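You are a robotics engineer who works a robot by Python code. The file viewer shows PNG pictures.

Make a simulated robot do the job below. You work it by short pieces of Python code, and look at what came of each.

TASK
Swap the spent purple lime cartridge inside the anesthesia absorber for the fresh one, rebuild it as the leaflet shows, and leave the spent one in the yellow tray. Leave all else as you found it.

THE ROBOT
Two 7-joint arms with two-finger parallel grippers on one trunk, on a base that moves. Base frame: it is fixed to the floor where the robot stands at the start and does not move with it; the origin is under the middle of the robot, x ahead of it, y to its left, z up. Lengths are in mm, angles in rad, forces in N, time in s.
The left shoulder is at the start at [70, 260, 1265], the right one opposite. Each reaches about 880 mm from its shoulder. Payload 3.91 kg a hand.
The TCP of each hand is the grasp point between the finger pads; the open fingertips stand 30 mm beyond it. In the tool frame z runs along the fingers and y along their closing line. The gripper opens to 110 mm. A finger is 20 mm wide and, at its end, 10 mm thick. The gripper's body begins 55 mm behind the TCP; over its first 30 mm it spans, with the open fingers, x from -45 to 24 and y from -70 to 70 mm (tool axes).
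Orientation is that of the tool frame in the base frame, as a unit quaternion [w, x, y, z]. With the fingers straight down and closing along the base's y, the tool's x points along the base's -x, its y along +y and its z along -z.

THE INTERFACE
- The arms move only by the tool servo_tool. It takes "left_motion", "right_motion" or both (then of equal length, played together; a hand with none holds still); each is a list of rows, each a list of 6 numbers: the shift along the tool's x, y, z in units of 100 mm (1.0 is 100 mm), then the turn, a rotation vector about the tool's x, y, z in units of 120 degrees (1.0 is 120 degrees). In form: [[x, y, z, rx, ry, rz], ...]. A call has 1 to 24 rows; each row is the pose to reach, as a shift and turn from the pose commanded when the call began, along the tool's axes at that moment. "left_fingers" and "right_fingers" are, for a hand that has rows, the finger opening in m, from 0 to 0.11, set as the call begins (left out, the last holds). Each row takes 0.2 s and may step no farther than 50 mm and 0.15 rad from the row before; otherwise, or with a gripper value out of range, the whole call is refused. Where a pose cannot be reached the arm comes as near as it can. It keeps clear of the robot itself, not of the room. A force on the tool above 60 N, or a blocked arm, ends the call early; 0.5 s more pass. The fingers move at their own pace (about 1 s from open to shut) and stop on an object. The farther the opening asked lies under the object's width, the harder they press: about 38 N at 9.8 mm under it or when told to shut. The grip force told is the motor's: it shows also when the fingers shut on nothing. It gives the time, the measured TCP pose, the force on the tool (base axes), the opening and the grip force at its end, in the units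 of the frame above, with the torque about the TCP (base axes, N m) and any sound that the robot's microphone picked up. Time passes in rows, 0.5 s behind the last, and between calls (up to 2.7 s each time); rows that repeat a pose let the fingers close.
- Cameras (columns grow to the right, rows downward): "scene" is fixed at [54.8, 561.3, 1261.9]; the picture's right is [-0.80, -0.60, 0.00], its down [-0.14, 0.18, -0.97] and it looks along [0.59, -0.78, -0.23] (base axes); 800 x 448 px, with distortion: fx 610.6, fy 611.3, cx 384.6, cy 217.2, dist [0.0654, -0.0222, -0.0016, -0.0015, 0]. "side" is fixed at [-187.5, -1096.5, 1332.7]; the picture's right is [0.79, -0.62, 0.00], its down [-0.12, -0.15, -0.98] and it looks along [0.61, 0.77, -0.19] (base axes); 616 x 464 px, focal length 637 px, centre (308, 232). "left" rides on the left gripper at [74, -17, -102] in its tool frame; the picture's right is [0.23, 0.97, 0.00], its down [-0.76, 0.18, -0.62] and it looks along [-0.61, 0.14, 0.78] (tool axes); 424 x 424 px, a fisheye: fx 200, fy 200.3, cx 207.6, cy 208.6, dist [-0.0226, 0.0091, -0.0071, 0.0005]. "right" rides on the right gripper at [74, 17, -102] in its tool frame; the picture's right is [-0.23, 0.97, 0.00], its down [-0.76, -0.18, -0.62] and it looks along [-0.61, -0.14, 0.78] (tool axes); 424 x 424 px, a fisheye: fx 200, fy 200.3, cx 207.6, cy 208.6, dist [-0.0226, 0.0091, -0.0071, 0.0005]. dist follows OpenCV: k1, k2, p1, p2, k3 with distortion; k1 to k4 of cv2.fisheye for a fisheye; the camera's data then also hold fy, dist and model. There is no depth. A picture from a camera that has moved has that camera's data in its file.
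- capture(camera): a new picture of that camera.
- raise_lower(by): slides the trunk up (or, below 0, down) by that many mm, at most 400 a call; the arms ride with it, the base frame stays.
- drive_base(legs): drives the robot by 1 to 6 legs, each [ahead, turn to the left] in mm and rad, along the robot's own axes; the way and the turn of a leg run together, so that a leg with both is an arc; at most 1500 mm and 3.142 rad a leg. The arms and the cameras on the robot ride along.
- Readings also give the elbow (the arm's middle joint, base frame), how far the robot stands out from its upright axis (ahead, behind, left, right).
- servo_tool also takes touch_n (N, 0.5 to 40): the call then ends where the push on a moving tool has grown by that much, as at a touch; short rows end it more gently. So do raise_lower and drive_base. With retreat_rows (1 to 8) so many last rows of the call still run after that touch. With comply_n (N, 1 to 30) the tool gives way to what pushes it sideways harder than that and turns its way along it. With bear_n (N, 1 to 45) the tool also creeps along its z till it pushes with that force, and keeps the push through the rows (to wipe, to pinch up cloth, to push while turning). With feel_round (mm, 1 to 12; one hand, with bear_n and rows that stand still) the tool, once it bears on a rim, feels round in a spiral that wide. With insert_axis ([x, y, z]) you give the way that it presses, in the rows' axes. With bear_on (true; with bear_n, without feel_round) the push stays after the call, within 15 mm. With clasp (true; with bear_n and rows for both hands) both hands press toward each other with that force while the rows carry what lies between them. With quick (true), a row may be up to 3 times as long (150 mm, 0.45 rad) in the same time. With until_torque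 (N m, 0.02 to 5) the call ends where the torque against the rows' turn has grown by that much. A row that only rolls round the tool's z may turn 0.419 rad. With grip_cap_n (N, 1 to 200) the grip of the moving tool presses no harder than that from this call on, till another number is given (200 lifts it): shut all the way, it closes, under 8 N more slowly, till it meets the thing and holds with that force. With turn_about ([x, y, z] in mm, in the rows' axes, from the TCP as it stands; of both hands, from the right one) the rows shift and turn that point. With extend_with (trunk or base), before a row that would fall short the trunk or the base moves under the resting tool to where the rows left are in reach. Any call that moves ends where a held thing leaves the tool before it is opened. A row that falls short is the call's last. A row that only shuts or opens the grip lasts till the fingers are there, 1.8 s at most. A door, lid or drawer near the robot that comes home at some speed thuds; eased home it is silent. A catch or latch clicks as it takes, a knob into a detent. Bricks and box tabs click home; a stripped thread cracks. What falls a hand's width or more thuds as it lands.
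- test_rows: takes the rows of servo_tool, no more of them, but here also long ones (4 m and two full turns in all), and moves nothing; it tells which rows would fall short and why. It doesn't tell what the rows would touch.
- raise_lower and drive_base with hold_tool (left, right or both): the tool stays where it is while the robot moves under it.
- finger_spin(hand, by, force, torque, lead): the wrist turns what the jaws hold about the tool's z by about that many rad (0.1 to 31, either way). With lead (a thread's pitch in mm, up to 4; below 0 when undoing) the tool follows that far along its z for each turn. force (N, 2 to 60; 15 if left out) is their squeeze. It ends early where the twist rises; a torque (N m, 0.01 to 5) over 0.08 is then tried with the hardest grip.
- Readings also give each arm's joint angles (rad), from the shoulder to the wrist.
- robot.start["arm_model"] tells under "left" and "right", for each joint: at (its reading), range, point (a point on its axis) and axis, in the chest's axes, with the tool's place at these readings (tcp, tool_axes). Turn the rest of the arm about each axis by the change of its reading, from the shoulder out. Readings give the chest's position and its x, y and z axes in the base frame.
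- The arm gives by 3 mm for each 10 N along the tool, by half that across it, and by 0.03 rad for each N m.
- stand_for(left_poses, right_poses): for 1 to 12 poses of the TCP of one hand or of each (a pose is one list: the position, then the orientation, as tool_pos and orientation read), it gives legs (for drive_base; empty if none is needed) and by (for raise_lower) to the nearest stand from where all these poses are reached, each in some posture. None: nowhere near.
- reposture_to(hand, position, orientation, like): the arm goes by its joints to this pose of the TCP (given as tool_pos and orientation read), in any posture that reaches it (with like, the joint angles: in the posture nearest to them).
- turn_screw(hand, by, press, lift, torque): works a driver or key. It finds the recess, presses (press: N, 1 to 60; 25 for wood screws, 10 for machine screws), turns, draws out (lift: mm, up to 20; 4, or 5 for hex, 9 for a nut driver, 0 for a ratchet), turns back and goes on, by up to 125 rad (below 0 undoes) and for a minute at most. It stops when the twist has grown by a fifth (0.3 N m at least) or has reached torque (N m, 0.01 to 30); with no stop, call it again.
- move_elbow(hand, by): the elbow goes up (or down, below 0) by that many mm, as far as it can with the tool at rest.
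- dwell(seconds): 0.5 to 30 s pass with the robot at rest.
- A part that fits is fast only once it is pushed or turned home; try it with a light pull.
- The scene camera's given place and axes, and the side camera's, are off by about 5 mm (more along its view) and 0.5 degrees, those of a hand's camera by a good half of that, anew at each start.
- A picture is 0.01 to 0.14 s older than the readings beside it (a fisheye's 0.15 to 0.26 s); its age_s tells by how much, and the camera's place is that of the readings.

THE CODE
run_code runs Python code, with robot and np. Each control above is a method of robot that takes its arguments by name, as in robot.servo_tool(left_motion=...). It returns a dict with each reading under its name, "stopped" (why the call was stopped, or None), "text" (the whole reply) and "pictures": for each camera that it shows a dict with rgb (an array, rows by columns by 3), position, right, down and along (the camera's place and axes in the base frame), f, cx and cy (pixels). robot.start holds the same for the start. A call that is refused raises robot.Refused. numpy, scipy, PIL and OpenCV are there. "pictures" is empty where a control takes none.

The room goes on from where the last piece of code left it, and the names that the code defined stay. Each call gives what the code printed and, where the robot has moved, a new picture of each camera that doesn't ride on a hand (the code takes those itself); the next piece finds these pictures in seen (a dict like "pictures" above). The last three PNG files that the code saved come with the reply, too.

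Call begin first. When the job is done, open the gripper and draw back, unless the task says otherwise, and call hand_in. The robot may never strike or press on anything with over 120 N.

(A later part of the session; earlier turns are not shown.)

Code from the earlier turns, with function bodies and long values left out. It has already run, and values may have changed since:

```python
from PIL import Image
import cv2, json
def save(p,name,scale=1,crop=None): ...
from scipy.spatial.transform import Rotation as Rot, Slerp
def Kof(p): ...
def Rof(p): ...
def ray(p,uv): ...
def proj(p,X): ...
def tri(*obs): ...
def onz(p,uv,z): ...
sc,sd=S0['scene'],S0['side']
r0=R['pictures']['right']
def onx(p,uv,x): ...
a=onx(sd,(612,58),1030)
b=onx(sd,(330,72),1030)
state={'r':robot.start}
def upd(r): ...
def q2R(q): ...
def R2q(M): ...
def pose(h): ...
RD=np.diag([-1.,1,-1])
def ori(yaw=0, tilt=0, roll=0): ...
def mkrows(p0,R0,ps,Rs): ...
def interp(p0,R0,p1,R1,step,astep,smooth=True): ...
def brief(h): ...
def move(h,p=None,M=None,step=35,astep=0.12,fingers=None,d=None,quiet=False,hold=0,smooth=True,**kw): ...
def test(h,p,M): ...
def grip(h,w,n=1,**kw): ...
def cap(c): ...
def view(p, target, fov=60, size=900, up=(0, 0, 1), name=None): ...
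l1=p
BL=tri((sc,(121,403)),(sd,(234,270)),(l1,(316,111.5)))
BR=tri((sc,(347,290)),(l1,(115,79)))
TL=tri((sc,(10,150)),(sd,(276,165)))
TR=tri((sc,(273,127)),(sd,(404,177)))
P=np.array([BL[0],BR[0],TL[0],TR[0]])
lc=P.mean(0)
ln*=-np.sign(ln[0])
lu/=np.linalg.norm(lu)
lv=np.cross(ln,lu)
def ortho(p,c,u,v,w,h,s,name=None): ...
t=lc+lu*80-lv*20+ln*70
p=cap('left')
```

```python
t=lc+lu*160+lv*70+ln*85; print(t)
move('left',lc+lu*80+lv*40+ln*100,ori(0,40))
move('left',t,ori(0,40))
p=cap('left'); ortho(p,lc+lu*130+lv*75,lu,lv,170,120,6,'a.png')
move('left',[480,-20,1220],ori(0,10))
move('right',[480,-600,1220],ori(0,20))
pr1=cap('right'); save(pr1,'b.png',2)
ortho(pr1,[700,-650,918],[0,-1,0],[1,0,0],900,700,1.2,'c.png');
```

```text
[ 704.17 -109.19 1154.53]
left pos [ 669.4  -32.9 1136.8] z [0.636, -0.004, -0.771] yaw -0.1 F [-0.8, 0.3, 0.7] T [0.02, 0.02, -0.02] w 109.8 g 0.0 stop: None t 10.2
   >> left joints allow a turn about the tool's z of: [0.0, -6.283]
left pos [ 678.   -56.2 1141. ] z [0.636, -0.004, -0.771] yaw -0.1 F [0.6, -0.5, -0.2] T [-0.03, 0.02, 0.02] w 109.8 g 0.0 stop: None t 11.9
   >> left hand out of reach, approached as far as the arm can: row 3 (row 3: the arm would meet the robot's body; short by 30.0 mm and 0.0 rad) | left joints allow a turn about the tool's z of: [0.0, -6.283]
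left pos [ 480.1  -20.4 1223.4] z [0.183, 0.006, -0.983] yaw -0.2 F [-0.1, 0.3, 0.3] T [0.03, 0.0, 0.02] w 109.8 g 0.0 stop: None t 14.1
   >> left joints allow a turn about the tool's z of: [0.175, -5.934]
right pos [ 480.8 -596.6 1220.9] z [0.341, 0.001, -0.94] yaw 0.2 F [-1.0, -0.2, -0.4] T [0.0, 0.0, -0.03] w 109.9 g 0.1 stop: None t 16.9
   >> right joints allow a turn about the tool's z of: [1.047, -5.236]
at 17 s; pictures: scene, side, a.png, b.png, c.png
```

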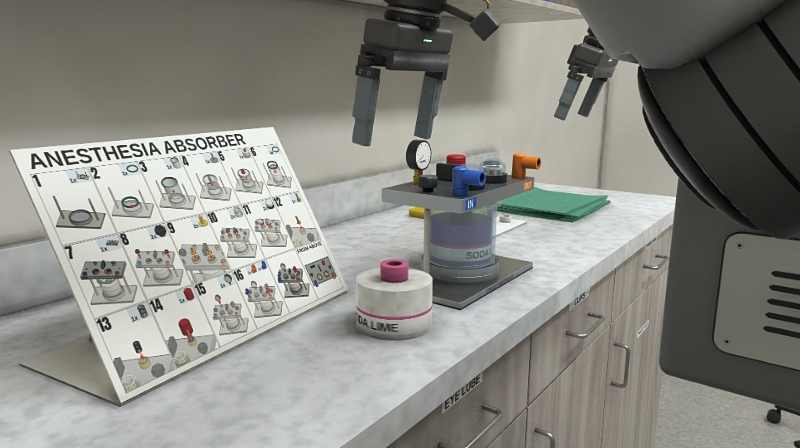

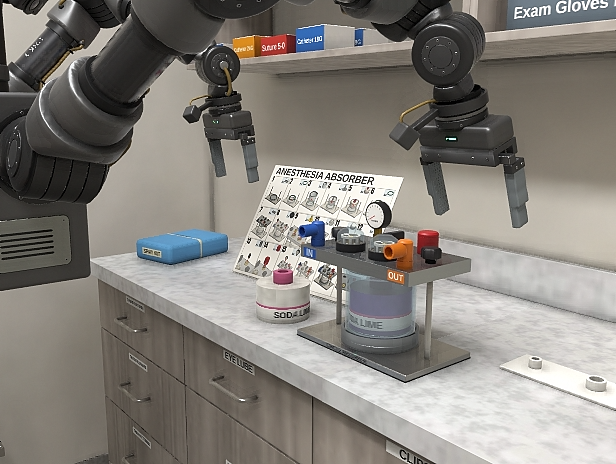

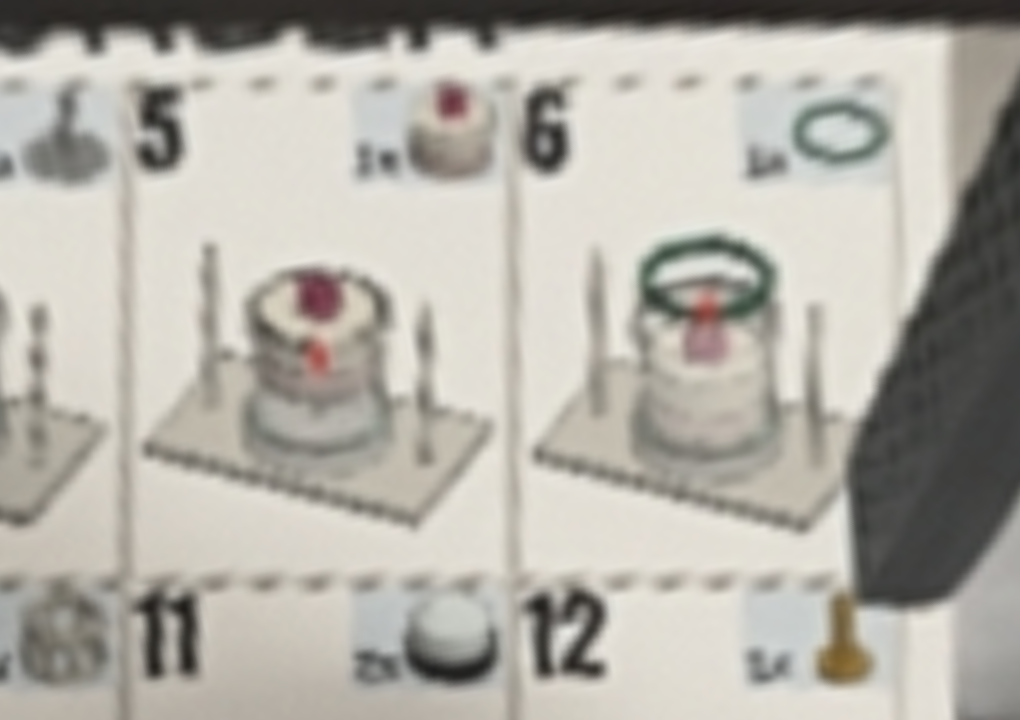

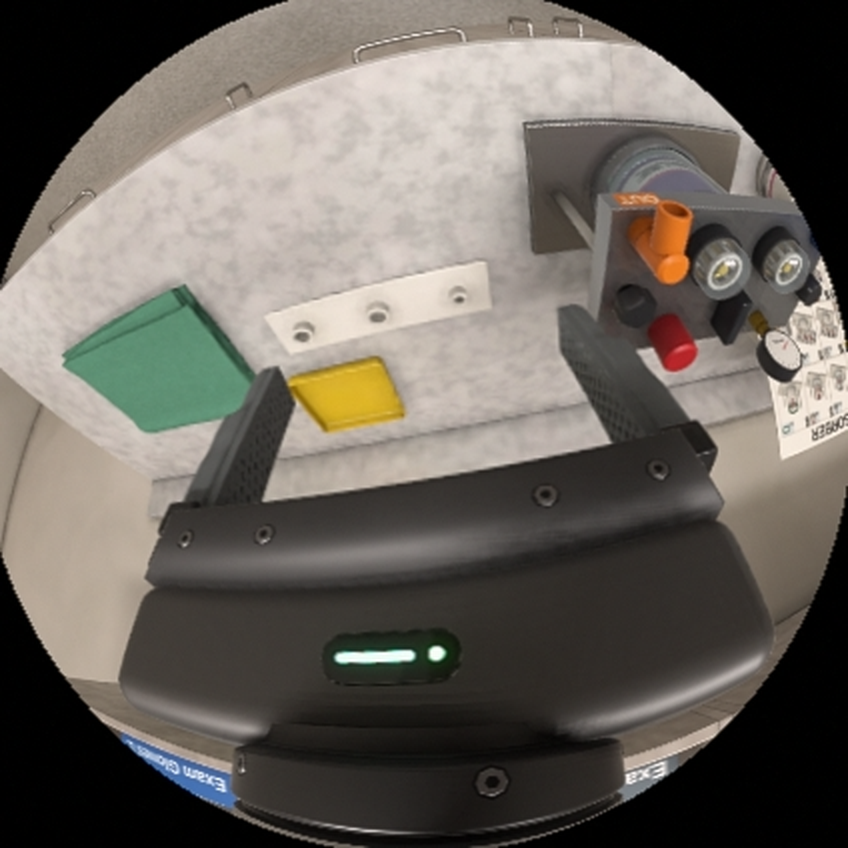

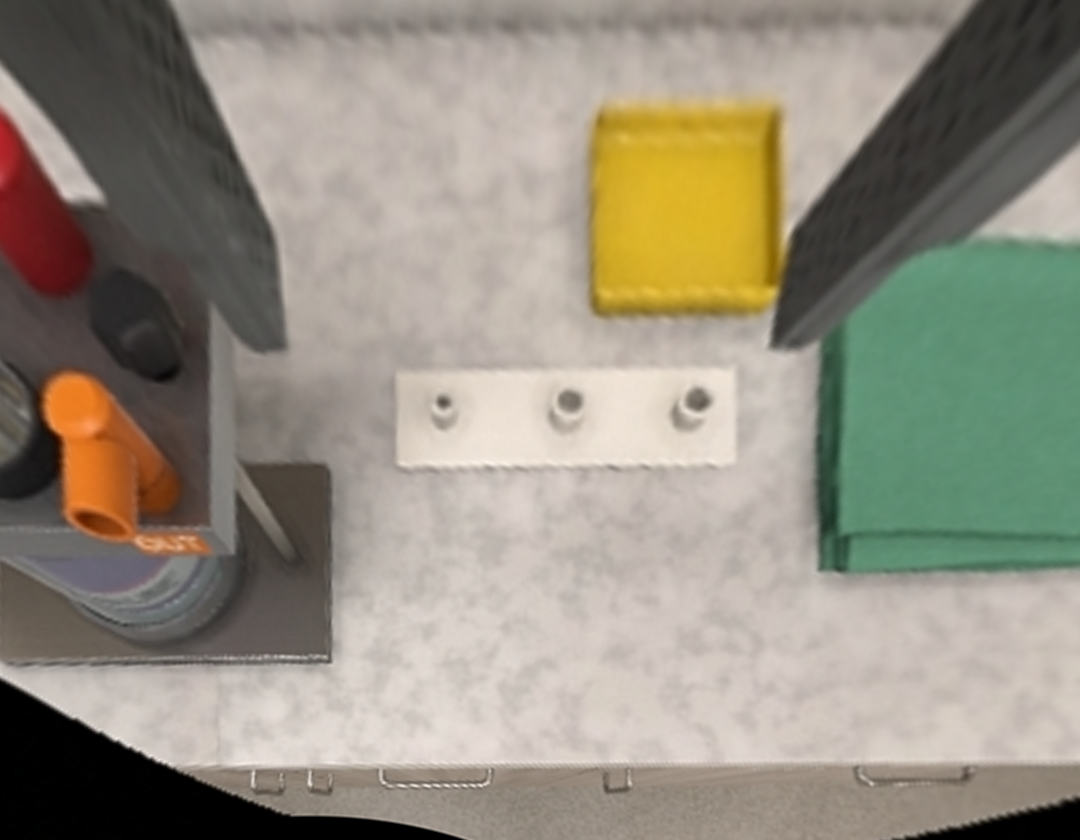

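```python
print('stool',onz(r0,(27,122),50))
move('right',[380,-330,1270],ori(0,0))
move('left',[400,130,1270],ori(0,0))
print(state['stands out'],state['left_joint angles'],state['right_joint angles'],state['left_elbow'],state['right_elbow'])
r=upd(robot.drive_base(legs=[[0,-1.42],[202,0],[0,1.425]])); print(r['text'])
```

```text
stool [  -36.11 -1971.32    50.  ]
right pos [ 378.  -331.3 1269.7] z [0.0, 0.0, -1.0] yaw -0.0 F [-0.5, 0.8, 0.1] T [0.03, 0.0, 0.01] w 109.9 g 0.0 stop: None t 19.5
   >> right joints allow a turn about the tool's z of: [0.175, -5.76]
left pos [ 401.9  131.9 1267.4] z [-0.002, -0.004, -1.0] yaw 0.0 F [-0.5, 0.1, -0.9] T [0.0, -0.01, -0.01] w 109.8 g 0.0 stop: None t 21.6
   >> left joints allow a turn about the tool's z of: [0.0, -5.934]
[451.0, 284.0, 421.0, 567.0] [2.646, 0.307, -2.096, 2.061, -0.927, 0.827, -2.955] [-0.267, 2.447, 0.714, 2.183, -1.185, 0.808, 2.794] [259.6, 345.8, 1582.5] [171.5, -485.4, 1549.3]
t: 30.4
left_tool_pos: [426.1, -48.6, 1268.3]
left_orientation: [-0.001, -0.026, 1.0, -0.001]
left_force: [0.0, 0.1, 0.4]
left_ft_torque: [-0.03, -0.01, -0.02]
left_gripper_width: 109.8
left_grasp_force: 0.1
left_joint angles: [2.642, 0.305, -2.096, 2.061, -0.927, 0.826, -2.953]
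left_elbow: [273.2, 159.8, 1582.5]
right_tool_pos: [426.0, -513.0, 1269.6]
right_orientation: [0.001, -0.026, 1.0, 0.001]
right_force: [-0.7, 0.6, -0.2]
right_ft_torque: [0.01, 0.0, -0.03]
right_gripper_width: 109.9
right_grasp_force: 0.0
right_joint angles: [-0.267, 2.445, 0.712, 2.185, -1.183, 0.806, 2.794]
right_elbow: [229.3, -677.1, 1550.4]
trunk travel left (down, up): [-775.0, 165.0]
robot x, y, heading: [30.5, -200.8, 0.049]
stands out: [451.0, 284.0, 419.0, 569.0]
chest position: [30.6, -202.0, 1263.6]
chest axes: [[0.9987, 0.0516, -0.0001], [-0.0516, 0.9987, 0.0005], [0.0001, -0.0005, 1.0]]
at 30 s; pictures: scene, side
```

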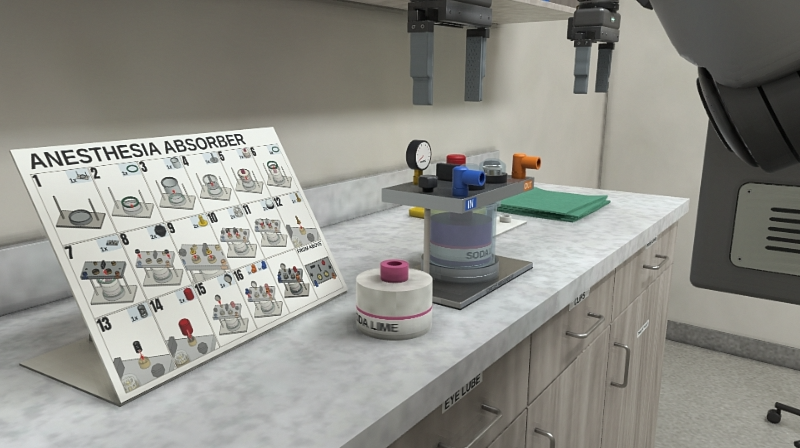

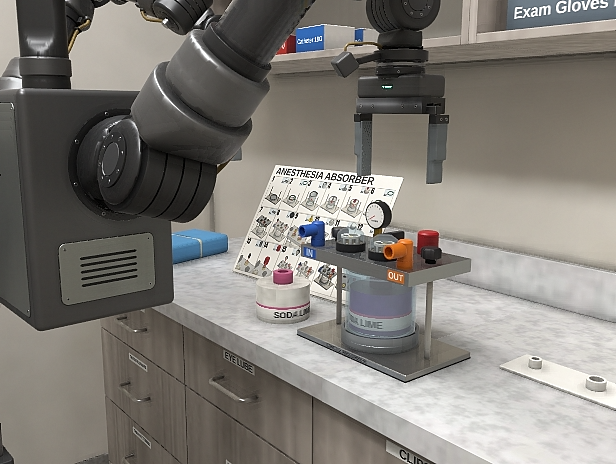

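```python
def liney(*obs):
    A=[];b=[]
    for p,uv in obs:
        o,d=ray(p,uv); n=np.array([-d[2],d[0]]); n/=np.linalg.norm(n); A.append(n); b.append(n@o[[0,2]])
    A=np.array(A);b=np.array(b);x=np.linalg.lstsq(A,b,rcond=None)[0]; return x,A@x-b
print('shelf edge',liney((sd,(612,40)),(sd,(470,45)),(sd,(190,69)),(pr1,(60,358)),(pr1,(100,380)),(pr1,(340,364))))
V={}
def snap(h,n):
    robot.dwell(seconds=0.5); r=robot.capture(camera=h); p=r['pictures'][h]; V[n]=p
    upd(robot.dwell(seconds=0.5)); p['tool']=pose(h); p['hand']=h; return p
for n,(pp,M) in dict(a=([560,-440,1215],ori(0,0)),b=([590,-340,1215],ori(0,0)),c=([560,-250,1215],ori(0,0))).items():
    move('right',pp,M); snap('right',n)
    ortho(V[n],[570,-337,1078],[0,-1,0],[1,0,0],340,240,3.5,n+'.png')
```

```text
shelf edge (array([ 722.26, 1432.59]), array([  8.01,  -2.85,  -7.65,   4.89, -10.61,   8.15]))
right pos [ 550.3 -446.3 1217.1] z [0.006, 0.004, -1.0] yaw 0.1 F [0.3, -0.4, 0.1] T [0.03, 0.03, -0.03] w 109.9 g 0.0 stop: None t 32.4
   >> right hand out of reach, approached as far as the arm can: row 7 (row 7: joint 2, 5 at its end (1 is at the shoulder); short by 12.0 mm and 0.017 rad) | right joints allow a turn about the tool's z of: [0.175, -5.585]
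right pos [ 549.8 -445.  1217.1] z [0.006, 0.004, -1.0] yaw 0.1 F [-0.3, 0.3, 0.7] T [-0.01, 0.01, 0.02] w 109.9 g 0.0 stop: None t 33.9
   >> right hand out of reach, approached as far as the arm can: row 1 (row 1: joint 2, 5 at its end (1 is at the shoulder); short by 6.0 mm and 0.0 rad) | right joints allow a turn about the tool's z of: [0.175, -5.585]
right pos [ 549.1 -443.8 1215.7] z [0.01, 0.008, -1.0] yaw 0.0 F [0.8, 1.2, -0.7] T [0.05, 0.03, 0.03] w 109.9 g 0.1 stop: None t 35.5
   >> right hand out of reach, approached as far as the arm can: row 1 (row 1: joint 2, 5 at its end (1 is at the shoulder); short by 7.0 mm and 0.0 rad) | right joints allow a turn about the tool's z of: [0.175, -5.76]
at 37 s; pictures: scene, side, a.png, b.png, c.png
```

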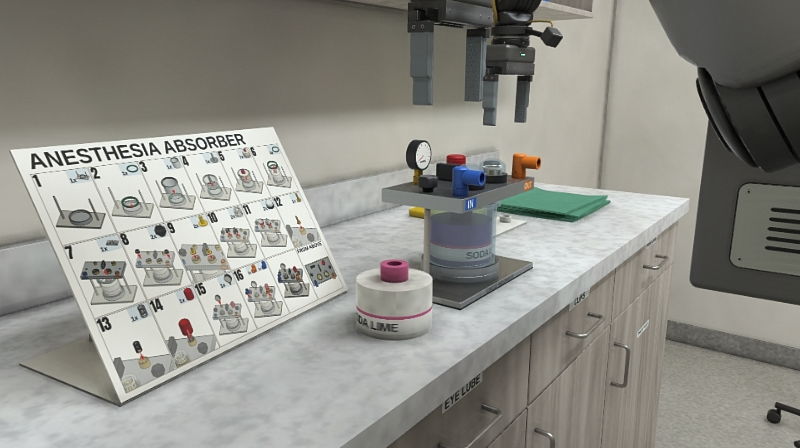

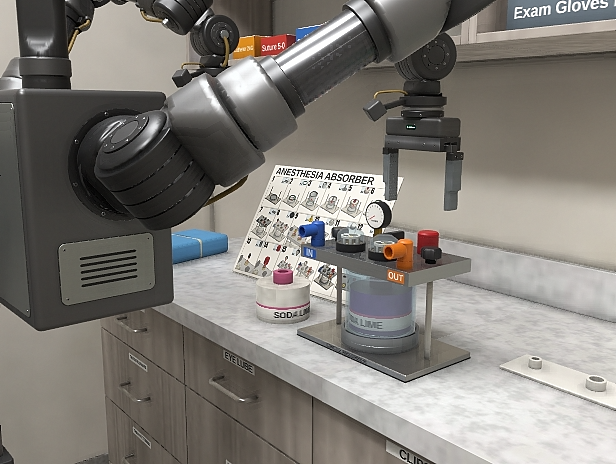

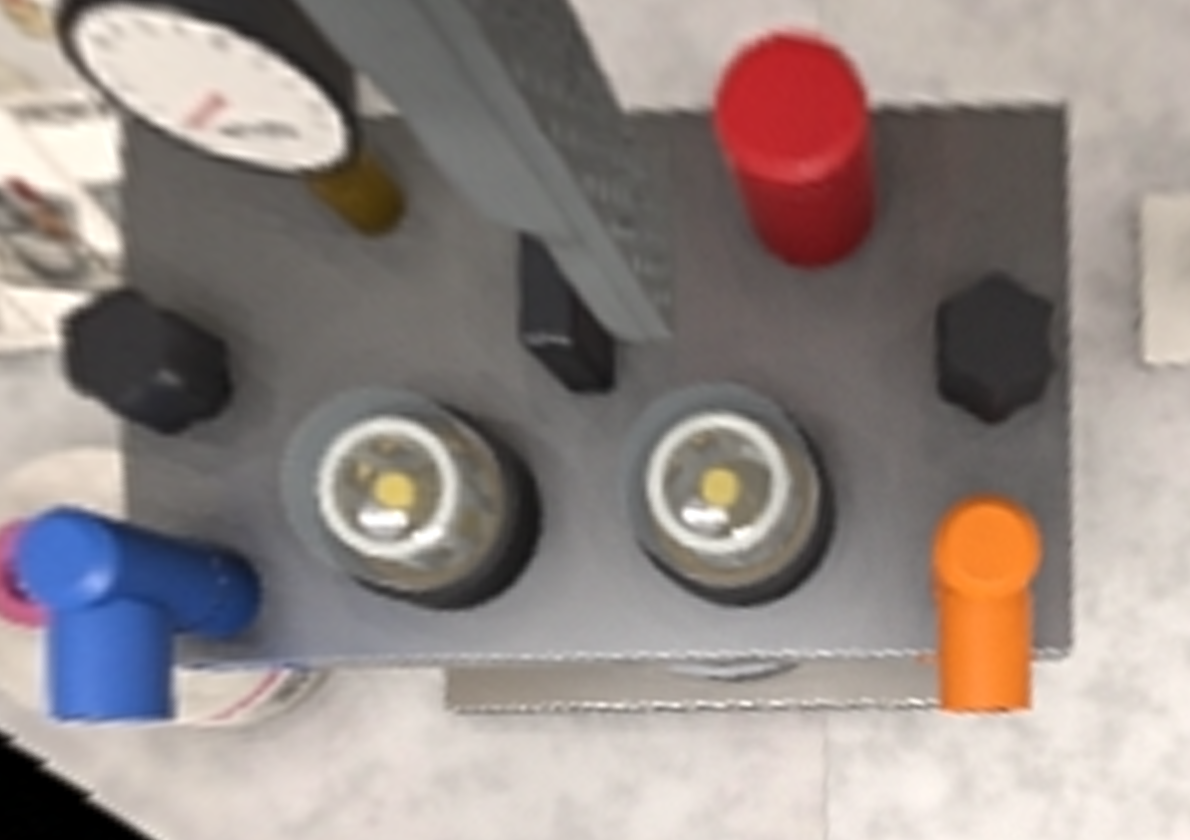

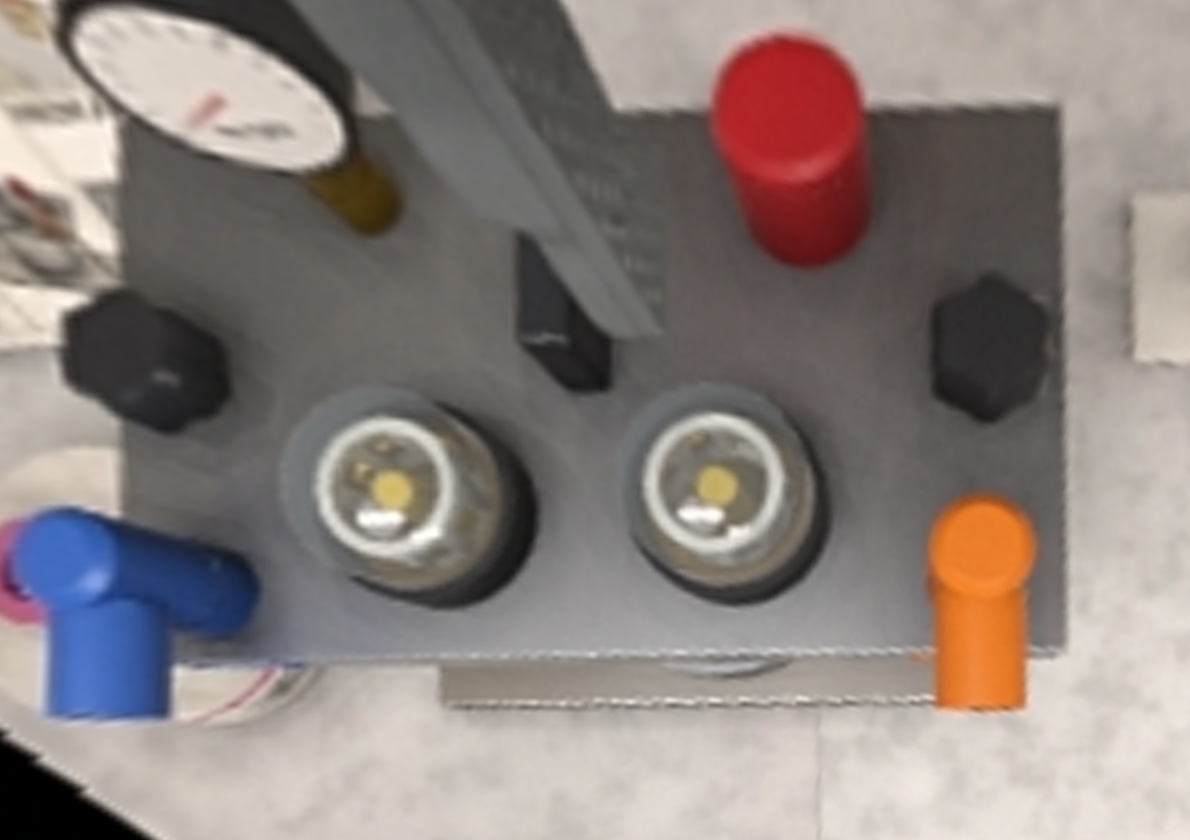

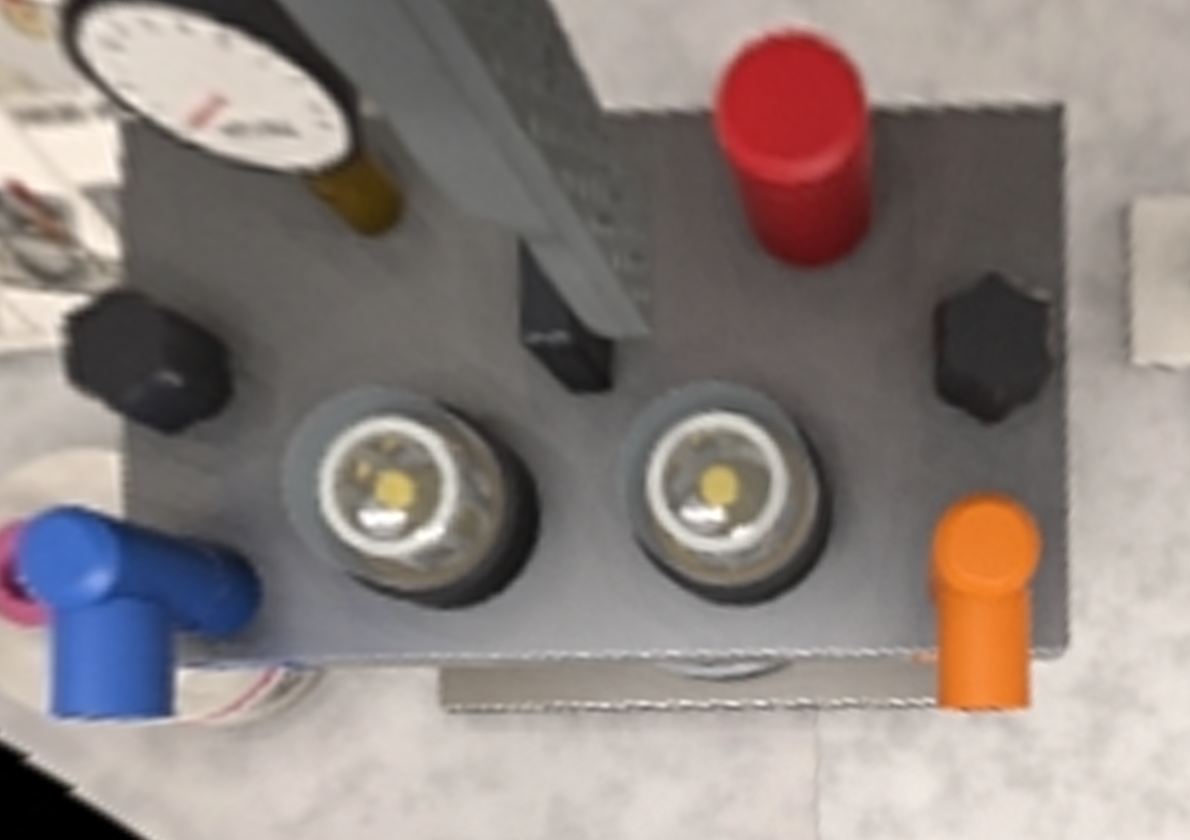

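```python
from scipy.optimize import least_squares
AM=robot.start['arm_model']
def fk(h,q,full=False):
    m=AM[h]; Rc=np.eye(3); t=np.zeros(3); pts=[]
    for i in range(7):
        a=np.array(m['axis'][i]); a=a/np.linalg.norm(a); pt=np.array(m['point'][i]); pts.append(Rc@pt+t)
        Ri=Rot.from_rotvec(a*(q[i]-m['at'][i])).as_matrix()
        t=t+Rc@(pt-Ri@pt); Rc=Rc@Ri
    p=Rc@np.array(m['tcp'])+t; M=Rc@np.array(m['tool_axes']).T
    return (p,M,pts) if full else (p,M)
def chest(): return np.array(state['chest position']),np.array(state['chest axes'])
c,Cx=chest(); print(c,Cx)
for h in('left','right'):
    p,M=fk(h,state[h+'_joint angles']); print(c+Cx@p,c+Cx.T@p,pose(h)[0],state[h+'_joint angles'])
print(state['robot x, y, heading'],state['trunk travel left (down, up)'])
```

```text
[  31.4 -199.9 1265. ] [[ 1.    0.05 -0.  ]
 [-0.05  1.    0.  ]
 [ 0.   -0.    1.  ]]
[ 439.5   -88.36 1268.54] [ 426.1   -47.61 1268.49] [ 426.   -47.2 1267.7] [2.644, 0.307, -2.096, 2.061, -0.929, 0.826, -2.955]
[ 522.97 -493.69 1217.25] [ 550.19 -442.38 1217.1 ] [ 548.9 -443.6 1216. ] [-0.857, 2.56, 1.175, 1.787, -1.459, 0.565, 2.744]
[30.5, -200.8, 0.047] [-775.0, 165.0]
at 37 s; pictures: none, as the robot has not moved
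```

```python
def ik(h,p,M,q0,dz=0,base=None,ret=False):
    c,Cx=chest() if base is None else base
    pc=Cx@(np.array(p,float)-c-np.array([0,0,dz])); Mc=Cx@M
    rg=np.array(AM[h]['range']); mid=rg.mean(1); hw=(rg[:,1]-rg[:,0])/2
    def f(q):
        a,B=fk(h,q); mg=hw-np.abs(q-mid)
        return np.r_[(a-pc)/2,Rot.from_matrix(B.T@Mc).as_rotvec()*150,np.exp(-mg[:6]*3)*0.7]
    s=least_squares(f,np.clip(q0,rg[:,0]+.01,rg[:,1]-.01),bounds=(rg[:,0],rg[:,1]),max_nfev=60)
    q=s.x; err=np.linalg.norm(f(q)[:6]); return q,err,(hw-np.abs(q-mid))[:6].min()
q0=np.array(robot.start['right_joint angles']); q0[6]=0
for dz in (0,80,160):
    for pp in ([570,-445,1120],[570,-225,1120],[590,-337,1230],[570,-337,1050],[540,-650,980],[537,-97,1020],[537,-97,1200]):
        q,e,m=ik('right',pp,ori(90),q0,dz); print(dz,pp,q,round(e,1),round(m,2))
q0=np.array(robot.start['left_joint angles']); q0[6]=0
for dz in (0,160):
    for pp in ([570,-225,1120],[590,-337,1230],[570,-337,1050],[537,-97,1020],[537,-97,1200]):
        q,e,m=ik('left',pp,ori(-90),q0,dz); print('L',dz,pp,q,round(e,1),round(m,2))
```

```text
0 [570, -445, 1120] [-1.01  2.57  1.06  1.8  -1.29  0.41  1.22] 0.0 0.0
0 [570, -225, 1120] [-1.15  2.57  1.37  2.   -1.16  0.28  1.55] 68.1 0.0
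0 [590, -337, 1230] [-1.02  2.57  1.44  1.79 -1.47  0.46  1.3 ] 37.6 0.0
0 [570, -337, 1050] [-1.15  2.57  1.13  1.95 -1.12  0.22  1.42] 33.2 0.0
0 [540, -650, 980] [-0.96  2.32  0.37  1.77 -0.79  0.26  0.85] 0.0 0.19
0 [537, -97, 1020] [-1.15  2.57  1.17  2.14 -0.81  0.13  1.66] 121.8 0.0
0 [537, -97, 1200] [-1.13  2.57  1.55  2.07 -1.09  0.34  1.73] 112.3 0.0
80 [570, -445, 1120] [-1.15  2.57  1.    1.82 -1.17  0.26  1.25] 0.0 0.0
80 [570, -225, 1120] [-1.15  2.57  1.16  2.03 -0.97  0.18  1.53] 73.9 0.0
80 [590, -337, 1230] [-1.15  2.57  1.42  1.83 -1.42  0.34  1.33] 32.3 0.0
80 [570, -337, 1050] [-1.15  2.57  0.9   1.99 -0.87  0.12  1.41] 45.7 0.0
80 [540, -650, 980] [-1.15  2.41  0.26  1.7  -0.53  0.2   0.91] 0.0 0.01
80 [537, -97, 1020] [-1.15  2.57  1.01  2.16 -0.68  0.05  1.6 ] 134.7 0.0
80 [537, -97, 1200] [-1.15  2.57  1.39  2.11 -0.98  0.24  1.71] 113.1 0.0
160 [570, -445, 1120] [-1.15  2.57  0.73  1.88 -0.85  0.15  1.27] 15.2 0.0
160 [570, -225, 1120] [-1.15  2.57  0.96  2.06 -0.78  0.09  1.5 ] 86.2 0.0
160 [590, -337, 1230] [-1.15  2.57  1.18  1.89 -1.17  0.26  1.37] 34.7 0.0
160 [570, -337, 1050] [-1.15  2.57  0.69  2.01 -0.65  0.04  1.36] 65.5 0.0
160 [540, -650, 980] [ 1.4   0.96 -1.99  1.48 -1.01 -0.05  0.57] 0.0 0.46
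160 [537, -97, 1020] [-1.15  2.57  0.86  2.17 -0.56 -0.01  1.53] 152.4 0.0
160 [537, -97, 1200] [-1.15  2.57  1.22  2.14 -0.84  0.15  1.67] 119.3 0.0
L 0 [570, -225, 1120] [ 2.11 -0.23 -2.11  1.29 -1.06  0.68  1.5 ] 0.0 0.17
L 0 [590, -337, 1230] [ 2.34 -0.4  -2.27  1.07 -0.71  1.05  1.72] 24.4 0.0
L 0 [570, -337, 1050] [ 1.79 -0.4  -1.8   0.95 -1.35  0.34  1.33] 15.8 0.0
L 0 [537, -97, 1020] [ 1.95  0.12 -2.11  1.73 -1.03  0.29  1.54] 0.0 0.44
L 0 [537, -97, 1200] [ 2.34  0.1  -2.13  1.67 -1.03  0.72  1.5 ] 0.0 0.43
L 160 [570, -225, 1120] [ 1.74 -0.23 -2.08  1.21 -1.11  0.34  1.43] 0.0 0.17
L 160 [590, -337, 1230] [ 1.86 -0.4  -1.89  0.94 -1.28  0.46  1.33] 19.7 0.0
L 160 [570, -337, 1050] [ 1.36 -0.4  -1.62  0.74 -1.36 -0.16  1.07] 19.1 0.0
L 160 [537, -97, 1020] [ 1.56  0.1  -2.09  1.52 -1.05  0.01  1.38] 0.0 0.42
L 160 [537, -97, 1200] [ 2.    0.12 -2.11  1.74 -1.03  0.34  1.55] 0.0 0.44
at 37 s; pictures: none, as the robot has not moved
```

```python
qB=np.array([1.9,0.3,-2.1,1.7,-1.0,0.3,0.])
for dz in (0,80,160):
    for pp in ([570,-445,1120],[570,-225,1120],[590,-337,1230],[570,-337,1050],[540,-650,980],[540,-650,1200],[537,-97,1020],[537,-97,1200]):
        q,e,m=ik('right',pp,ori(0),qB,dz); print(dz,pp,q,round(e,1),round(m,2), 'elbow',chest()[0]+[0,0,dz]+chest()[1].T@fk('right',q,True)[2][3])
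```

```text
0 [570, -445, 1120] [ 2.21  0.54 -2.23  1.82 -1.15  0.45  2.82] 0.0 0.32 elbow [ 405.08 -613.17 1451.77]
0 [570, -225, 1120] [ 1.94  0.09 -1.77  1.49 -1.44  0.38  3.  ] 0.0 0.02 elbow [ 469.82 -443.31 1397.79]
0 [590, -337, 1230] [ 2.38  0.21 -2.25  1.55 -1.13  0.79  2.86] 0.0 0.32 elbow [ 390.6  -498.29 1522.03]
0 [570, -337, 1050] [ 1.95  0.34 -2.03  1.75 -1.19  0.29  3.  ] 0.0 0.27 elbow [ 463.8  -539.79 1387.38]
0 [540, -650, 980] [ 1.93  1.02 -2.22  1.72 -1.21  0.13  2.29] 0.0 0.26 elbow [ 342.33 -753.58 1324.27]
0 [540, -650, 1200] [ 2.52  0.84 -2.48  1.65 -1.42  0.57  2.2 ] 0.0 0.05 elbow [ 303.45 -714.73 1468.43]
0 [537, -97, 1020] [ 1.69 -0.24 -1.71  1.15 -1.47  0.19  3.  ] 3.3 0.0 elbow [ 465.61 -317.37 1304.71]
0 [537, -97, 1200] [ 2.16 -0.27 -1.87  1.14 -1.41  0.71  3.  ] 0.0 0.06 elbow [ 407.68 -310.07 1457.03]
80 [570, -445, 1120] [ 2.02  0.56 -2.19  1.83 -1.12  0.27  2.83] 0.0 0.35 elbow [ 431.64 -619.87 1473.7 ]
80 [570, -225, 1120] [ 1.75  0.11 -1.72  1.49 -1.46  0.18  3.  ] 0.1 0.01 elbow [ 488.81 -446.34 1406.83]
80 [590, -337, 1230] [ 2.22  0.26 -2.2   1.65 -1.09  0.59  2.95] 0.0 0.37 elbow [ 424.62 -514.72 1555.79]
80 [570, -337, 1050] [ 1.83  0.31 -2.13  1.72 -1.06  0.17  3.  ] 0.0 0.4 elbow [ 478.8  -528.73 1422.45]
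80 [540, -650, 980] [ 1.66  1.01 -2.11  1.63 -1.11  0.02  2.23] 0.0 0.36 elbow [ 354.29 -750.01 1349.82]
80 [540, -650, 1200] [ 2.34  0.94 -2.39  1.73 -1.35  0.39  2.28] 0.0 0.12 elbow [ 317.43 -738.49 1496.73]
80 [537, -97, 1020] [ 1.54 -0.24 -1.77  1.13 -1.38  0.06  3.  ] 0.0 0.08 elbow [ 467.48 -317.39 1329.  ]
80 [537, -97, 1200] [ 1.94 -0.26 -1.76  1.15 -1.47  0.46  3.  ] 3.7 0.0 elbow [ 443.22 -313.47 1470.42]
160 [570, -445, 1120] [ 1.82  0.57 -2.16  1.77 -1.09  0.12  2.79] 0.0 0.38 elbow [ 450.26 -620.45 1489.78]
160 [570, -225, 1120] [ 1.65  0.09 -1.86  1.46 -1.29  0.11  3.  ] 0.0 0.17 elbow [ 493.02 -439.59 1446.62]
160 [590, -337, 1230] [ 2.05  0.29 -2.17  1.68 -1.07  0.41  2.98] 0.0 0.39 elbow [ 454.6  -521.27 1580.24]
160 [570, -337, 1050] [ 1.63  0.3  -2.11  1.61 -1.05  0.04  2.92] 0.0 0.42 elbow [ 487.69 -524.29 1432.35]
160 [540, -650, 980] [ 1.4   0.96 -1.99  1.48 -1.01 -0.04  2.14] 0.0 0.46 elbow [ 363.18 -737.75 1372.76]
160 [540, -650, 1200] [ 2.12  1.   -2.29  1.75 -1.27  0.24  2.3 ] 0.0 0.19 elbow [ 332.03 -750.68 1524.14]
160 [537, -97, 1020] [ 1.47 -0.3  -2.01  1.04 -1.16  0.12  3.  ] 0.0 0.11 elbow [ 457.28 -300.93 1374.77]
160 [537, -97, 1200] [ 1.74 -0.25 -1.72  1.15 -1.47  0.24  3.  ] 4.1 0.0 elbow [ 462.7  -316.21 1482.4 ]
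at 37 s; pictures: none, as the robot has not moved
```

```python
move('right',[370,-620,1260],ori(0,0))
r=upd(robot.raise_lower(by=140)); brief('right'); print(state['chest position'])
tp=[400,-620,1330]
q,e,m=ik('right',tp,ori(60),qB); print(q,e,m)
r=upd(robot.reposture_to(hand='right',position=tp,orientation=R2q(ori(60)),like=[float(x) for x in q])); print(r['text'])
```

```text
right pos [ 372.2 -618.8 1259.9] z [-0.002, 0.008, -1.0] yaw 0.2 F [0.2, -0.4, -0.4] T [0.01, -0.02, 0.0] w 109.9 g 0.0 stop: None t 39.0
   >> right joints allow a turn about the tool's z of: [0.349, -5.411]
right pos [ 373.5 -618.  1398.9] z [-0.004, 0.008, -1.0] yaw 0.2 F [0.5, 0.4, 0.6] T [-0.03, 0.01, -0.01] w 109.9 g 0.0 stop: None t 41.3
[31.0, -199.4, 1404.1]
[ 2.86  1.06 -2.51  2.27 -1.47  0.56  1.54] 0.02204962114300724 2.220446049250313e-16
t: 47.0
left_tool_pos: [426.4, -48.1, 1407.4]
left_orientation: [-0.001, -0.025, 1.0, -0.001]
left_force: [0.1, 0.0, -0.6]
left_ft_torque: [-0.01, -0.02, 0.01]
left_gripper_width: 109.8
left_grasp_force: 0.1
left_joint angles: [2.644, 0.307, -2.096, 2.063, -0.927, 0.826, -2.953]
left_elbow: [271.8, 163.9, 1720.9]
right_tool_pos: [399.6, -620.4, 1329.4]
right_orientation: [0.0, -0.498, 0.867, 0.002]
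right_force: [-0.5, 0.4, -0.6]
right_ft_torque: [0.0, 0.0, -0.02]
right_gripper_width: 109.9
right_grasp_force: 0.1
right_joint angles: [2.859, 1.068, -2.501, 2.272, -1.468, 0.567, 1.543]
right_elbow: [211.2, -774.5, 1588.5]
trunk travel left (down, up): [-915.0, 25.0]
robot x, y, heading: [30.5, -200.8, 0.047]
stands out: [451.0, 284.0, 420.0, 664.0]
chest position: [30.5, -201.5, 1404.4]
chest axes: [[0.9987, 0.0506, 0.0], [-0.0506, 0.9987, 0.0003], [0.0, -0.0003, 1.0]]
at 47 s; pictures: scene, side
```

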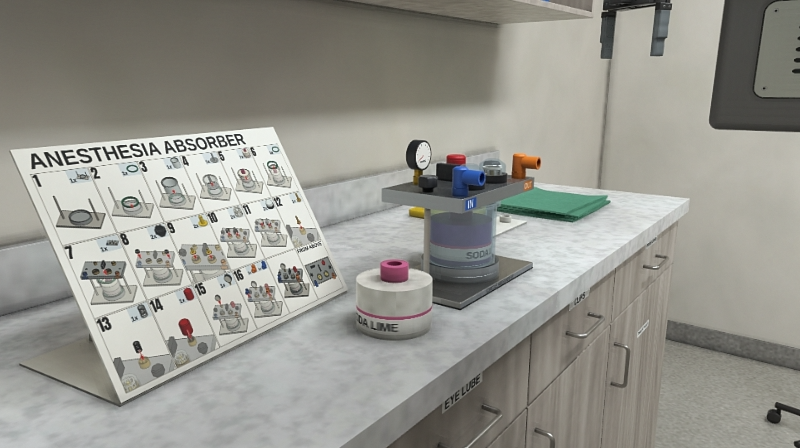

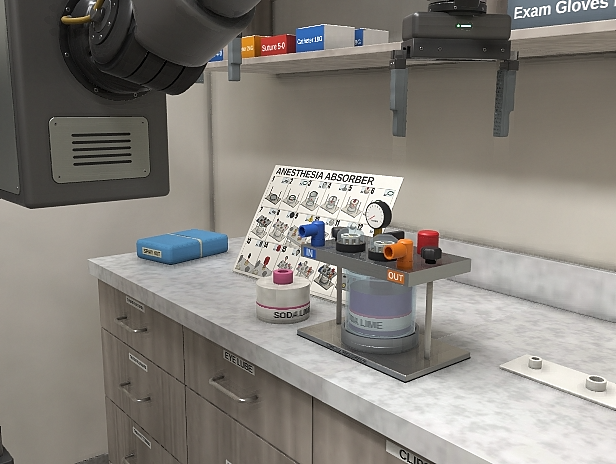

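```python
move('left',[400,130,1370],ori(0,0))
V={}
for n,(pp,M) in dict(a=([565,-440,1215],ori(10,0)),b=([590,-330,1215],ori(10,0)),c=([560,-250,1215],ori(30,0)),d=([570,-260,1215],ori(90,0)),e=([570,-440,1215],ori(90,0)),f=([550,-420,1215],ori(175,0)),g=([550,-280,1215],ori(175,0))).items():
    move('right',pp,M); snap('right',n)
ims=[ortho(V[n],[570,-337,1078],[0,-1,0],[1,0,0],340,240,2) for n in 'abcdefg']
Image.fromarray(np.vstack([np.hstack(ims[0:2]),np.hstack(ims[2:4])])).save('a.png')
Image.fromarray(np.vstack([np.hstack(ims[4:6]),np.hstack([ims[6],ims[6]*0])])).save('b.png')
print(state['right_joint angles'])
```

```text
left pos [ 420.6   11.2 1395.8] z [-0.002, -0.004, -1.0] yaw 2.2 F [1.3, -0.1, 0.5] T [0.0, 0.04, 0.01] w 109.8 g 0.0 stop: None t 48.4
   >> left hand out of reach, approached as far as the arm can: row 4 (row 4: joint 3, 7 at its end (1 is at the shoulder); short by 34.0 mm and 0.017 rad) | left joints allow a turn about the tool's z of: [0.0, -5.934]
right pos [ 562.5 -439.5 1211.8] z [0.002, 0.002, -1.0] yaw 10.3 F [0.0, -0.3, 0.5] T [-0.01, 0.01, 0.01] w 109.9 g 0.0 stop: None t 50.9
   >> right joints allow a turn about the tool's z of: [0.349, -5.76]
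right pos [ 591.5 -330.3 1218.3] z [-0.003, -0.006, -1.0] yaw 10.0 F [-0.2, -0.3, 0.4] T [0.0, -0.02, 0.01] w 109.9 g 0.1 stop: None t 53.6
   >> right joints allow a turn about the tool's z of: [0.175, -5.934]
right pos [ 560.8 -251.  1213.1] z [0.004, -0.001, -1.0] yaw 29.5 F [-0.5, 0.3, -0.2] T [-0.01, 0.01, 0.01] w 109.9 g 0.0 stop: None t 56.2
   >> right joints allow a turn about the tool's z of: [0.349, -5.76]
right pos [ 570.7 -260.4 1214.8] z [-0.001, 0.001, -1.0] yaw 90.3 F [-1.2, 0.0, 0.0] T [-0.03, -0.01, -0.04] w 109.9 g 0.0 stop: None t 59.6
   >> right joints allow a turn about the tool's z of: [1.571, -4.712]
right pos [ 569.8 -440.  1216.1] z [0.006, 0.0, -1.0] yaw 90.0 F [0.0, 0.2, 0.6] T [-0.02, 0.01, 0.0] w 109.9 g 0.1 stop: None t 62.6
   >> right joints allow a turn about the tool's z of: [1.745, -4.363]
right pos [ 551.4 -420.  1214.3] z [-0.002, -0.008, -1.0] yaw 175.1 F [-0.1, 0.0, 0.1] T [0.01, 0.01, -0.04] w 109.9 g 0.1 stop: None t 66.9
   >> right joints allow a turn about the tool's z of: [3.142, -2.967]
right pos [ 547.3 -276.8 1213.7] z [0.0, 0.002, -1.0] yaw 175.2 F [-0.5, 0.1, -0.8] T [0.0, -0.03, -0.01] w 109.9 g 0.1 stop: None t 69.8
   >> right joints allow a turn about the tool's z of: [2.967, -3.316]
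[2.049, 0.201, -2.068, 1.782, -1.087, 0.379, 0.119]
at 71 s; pictures: scene, side, a.png, b.png
```

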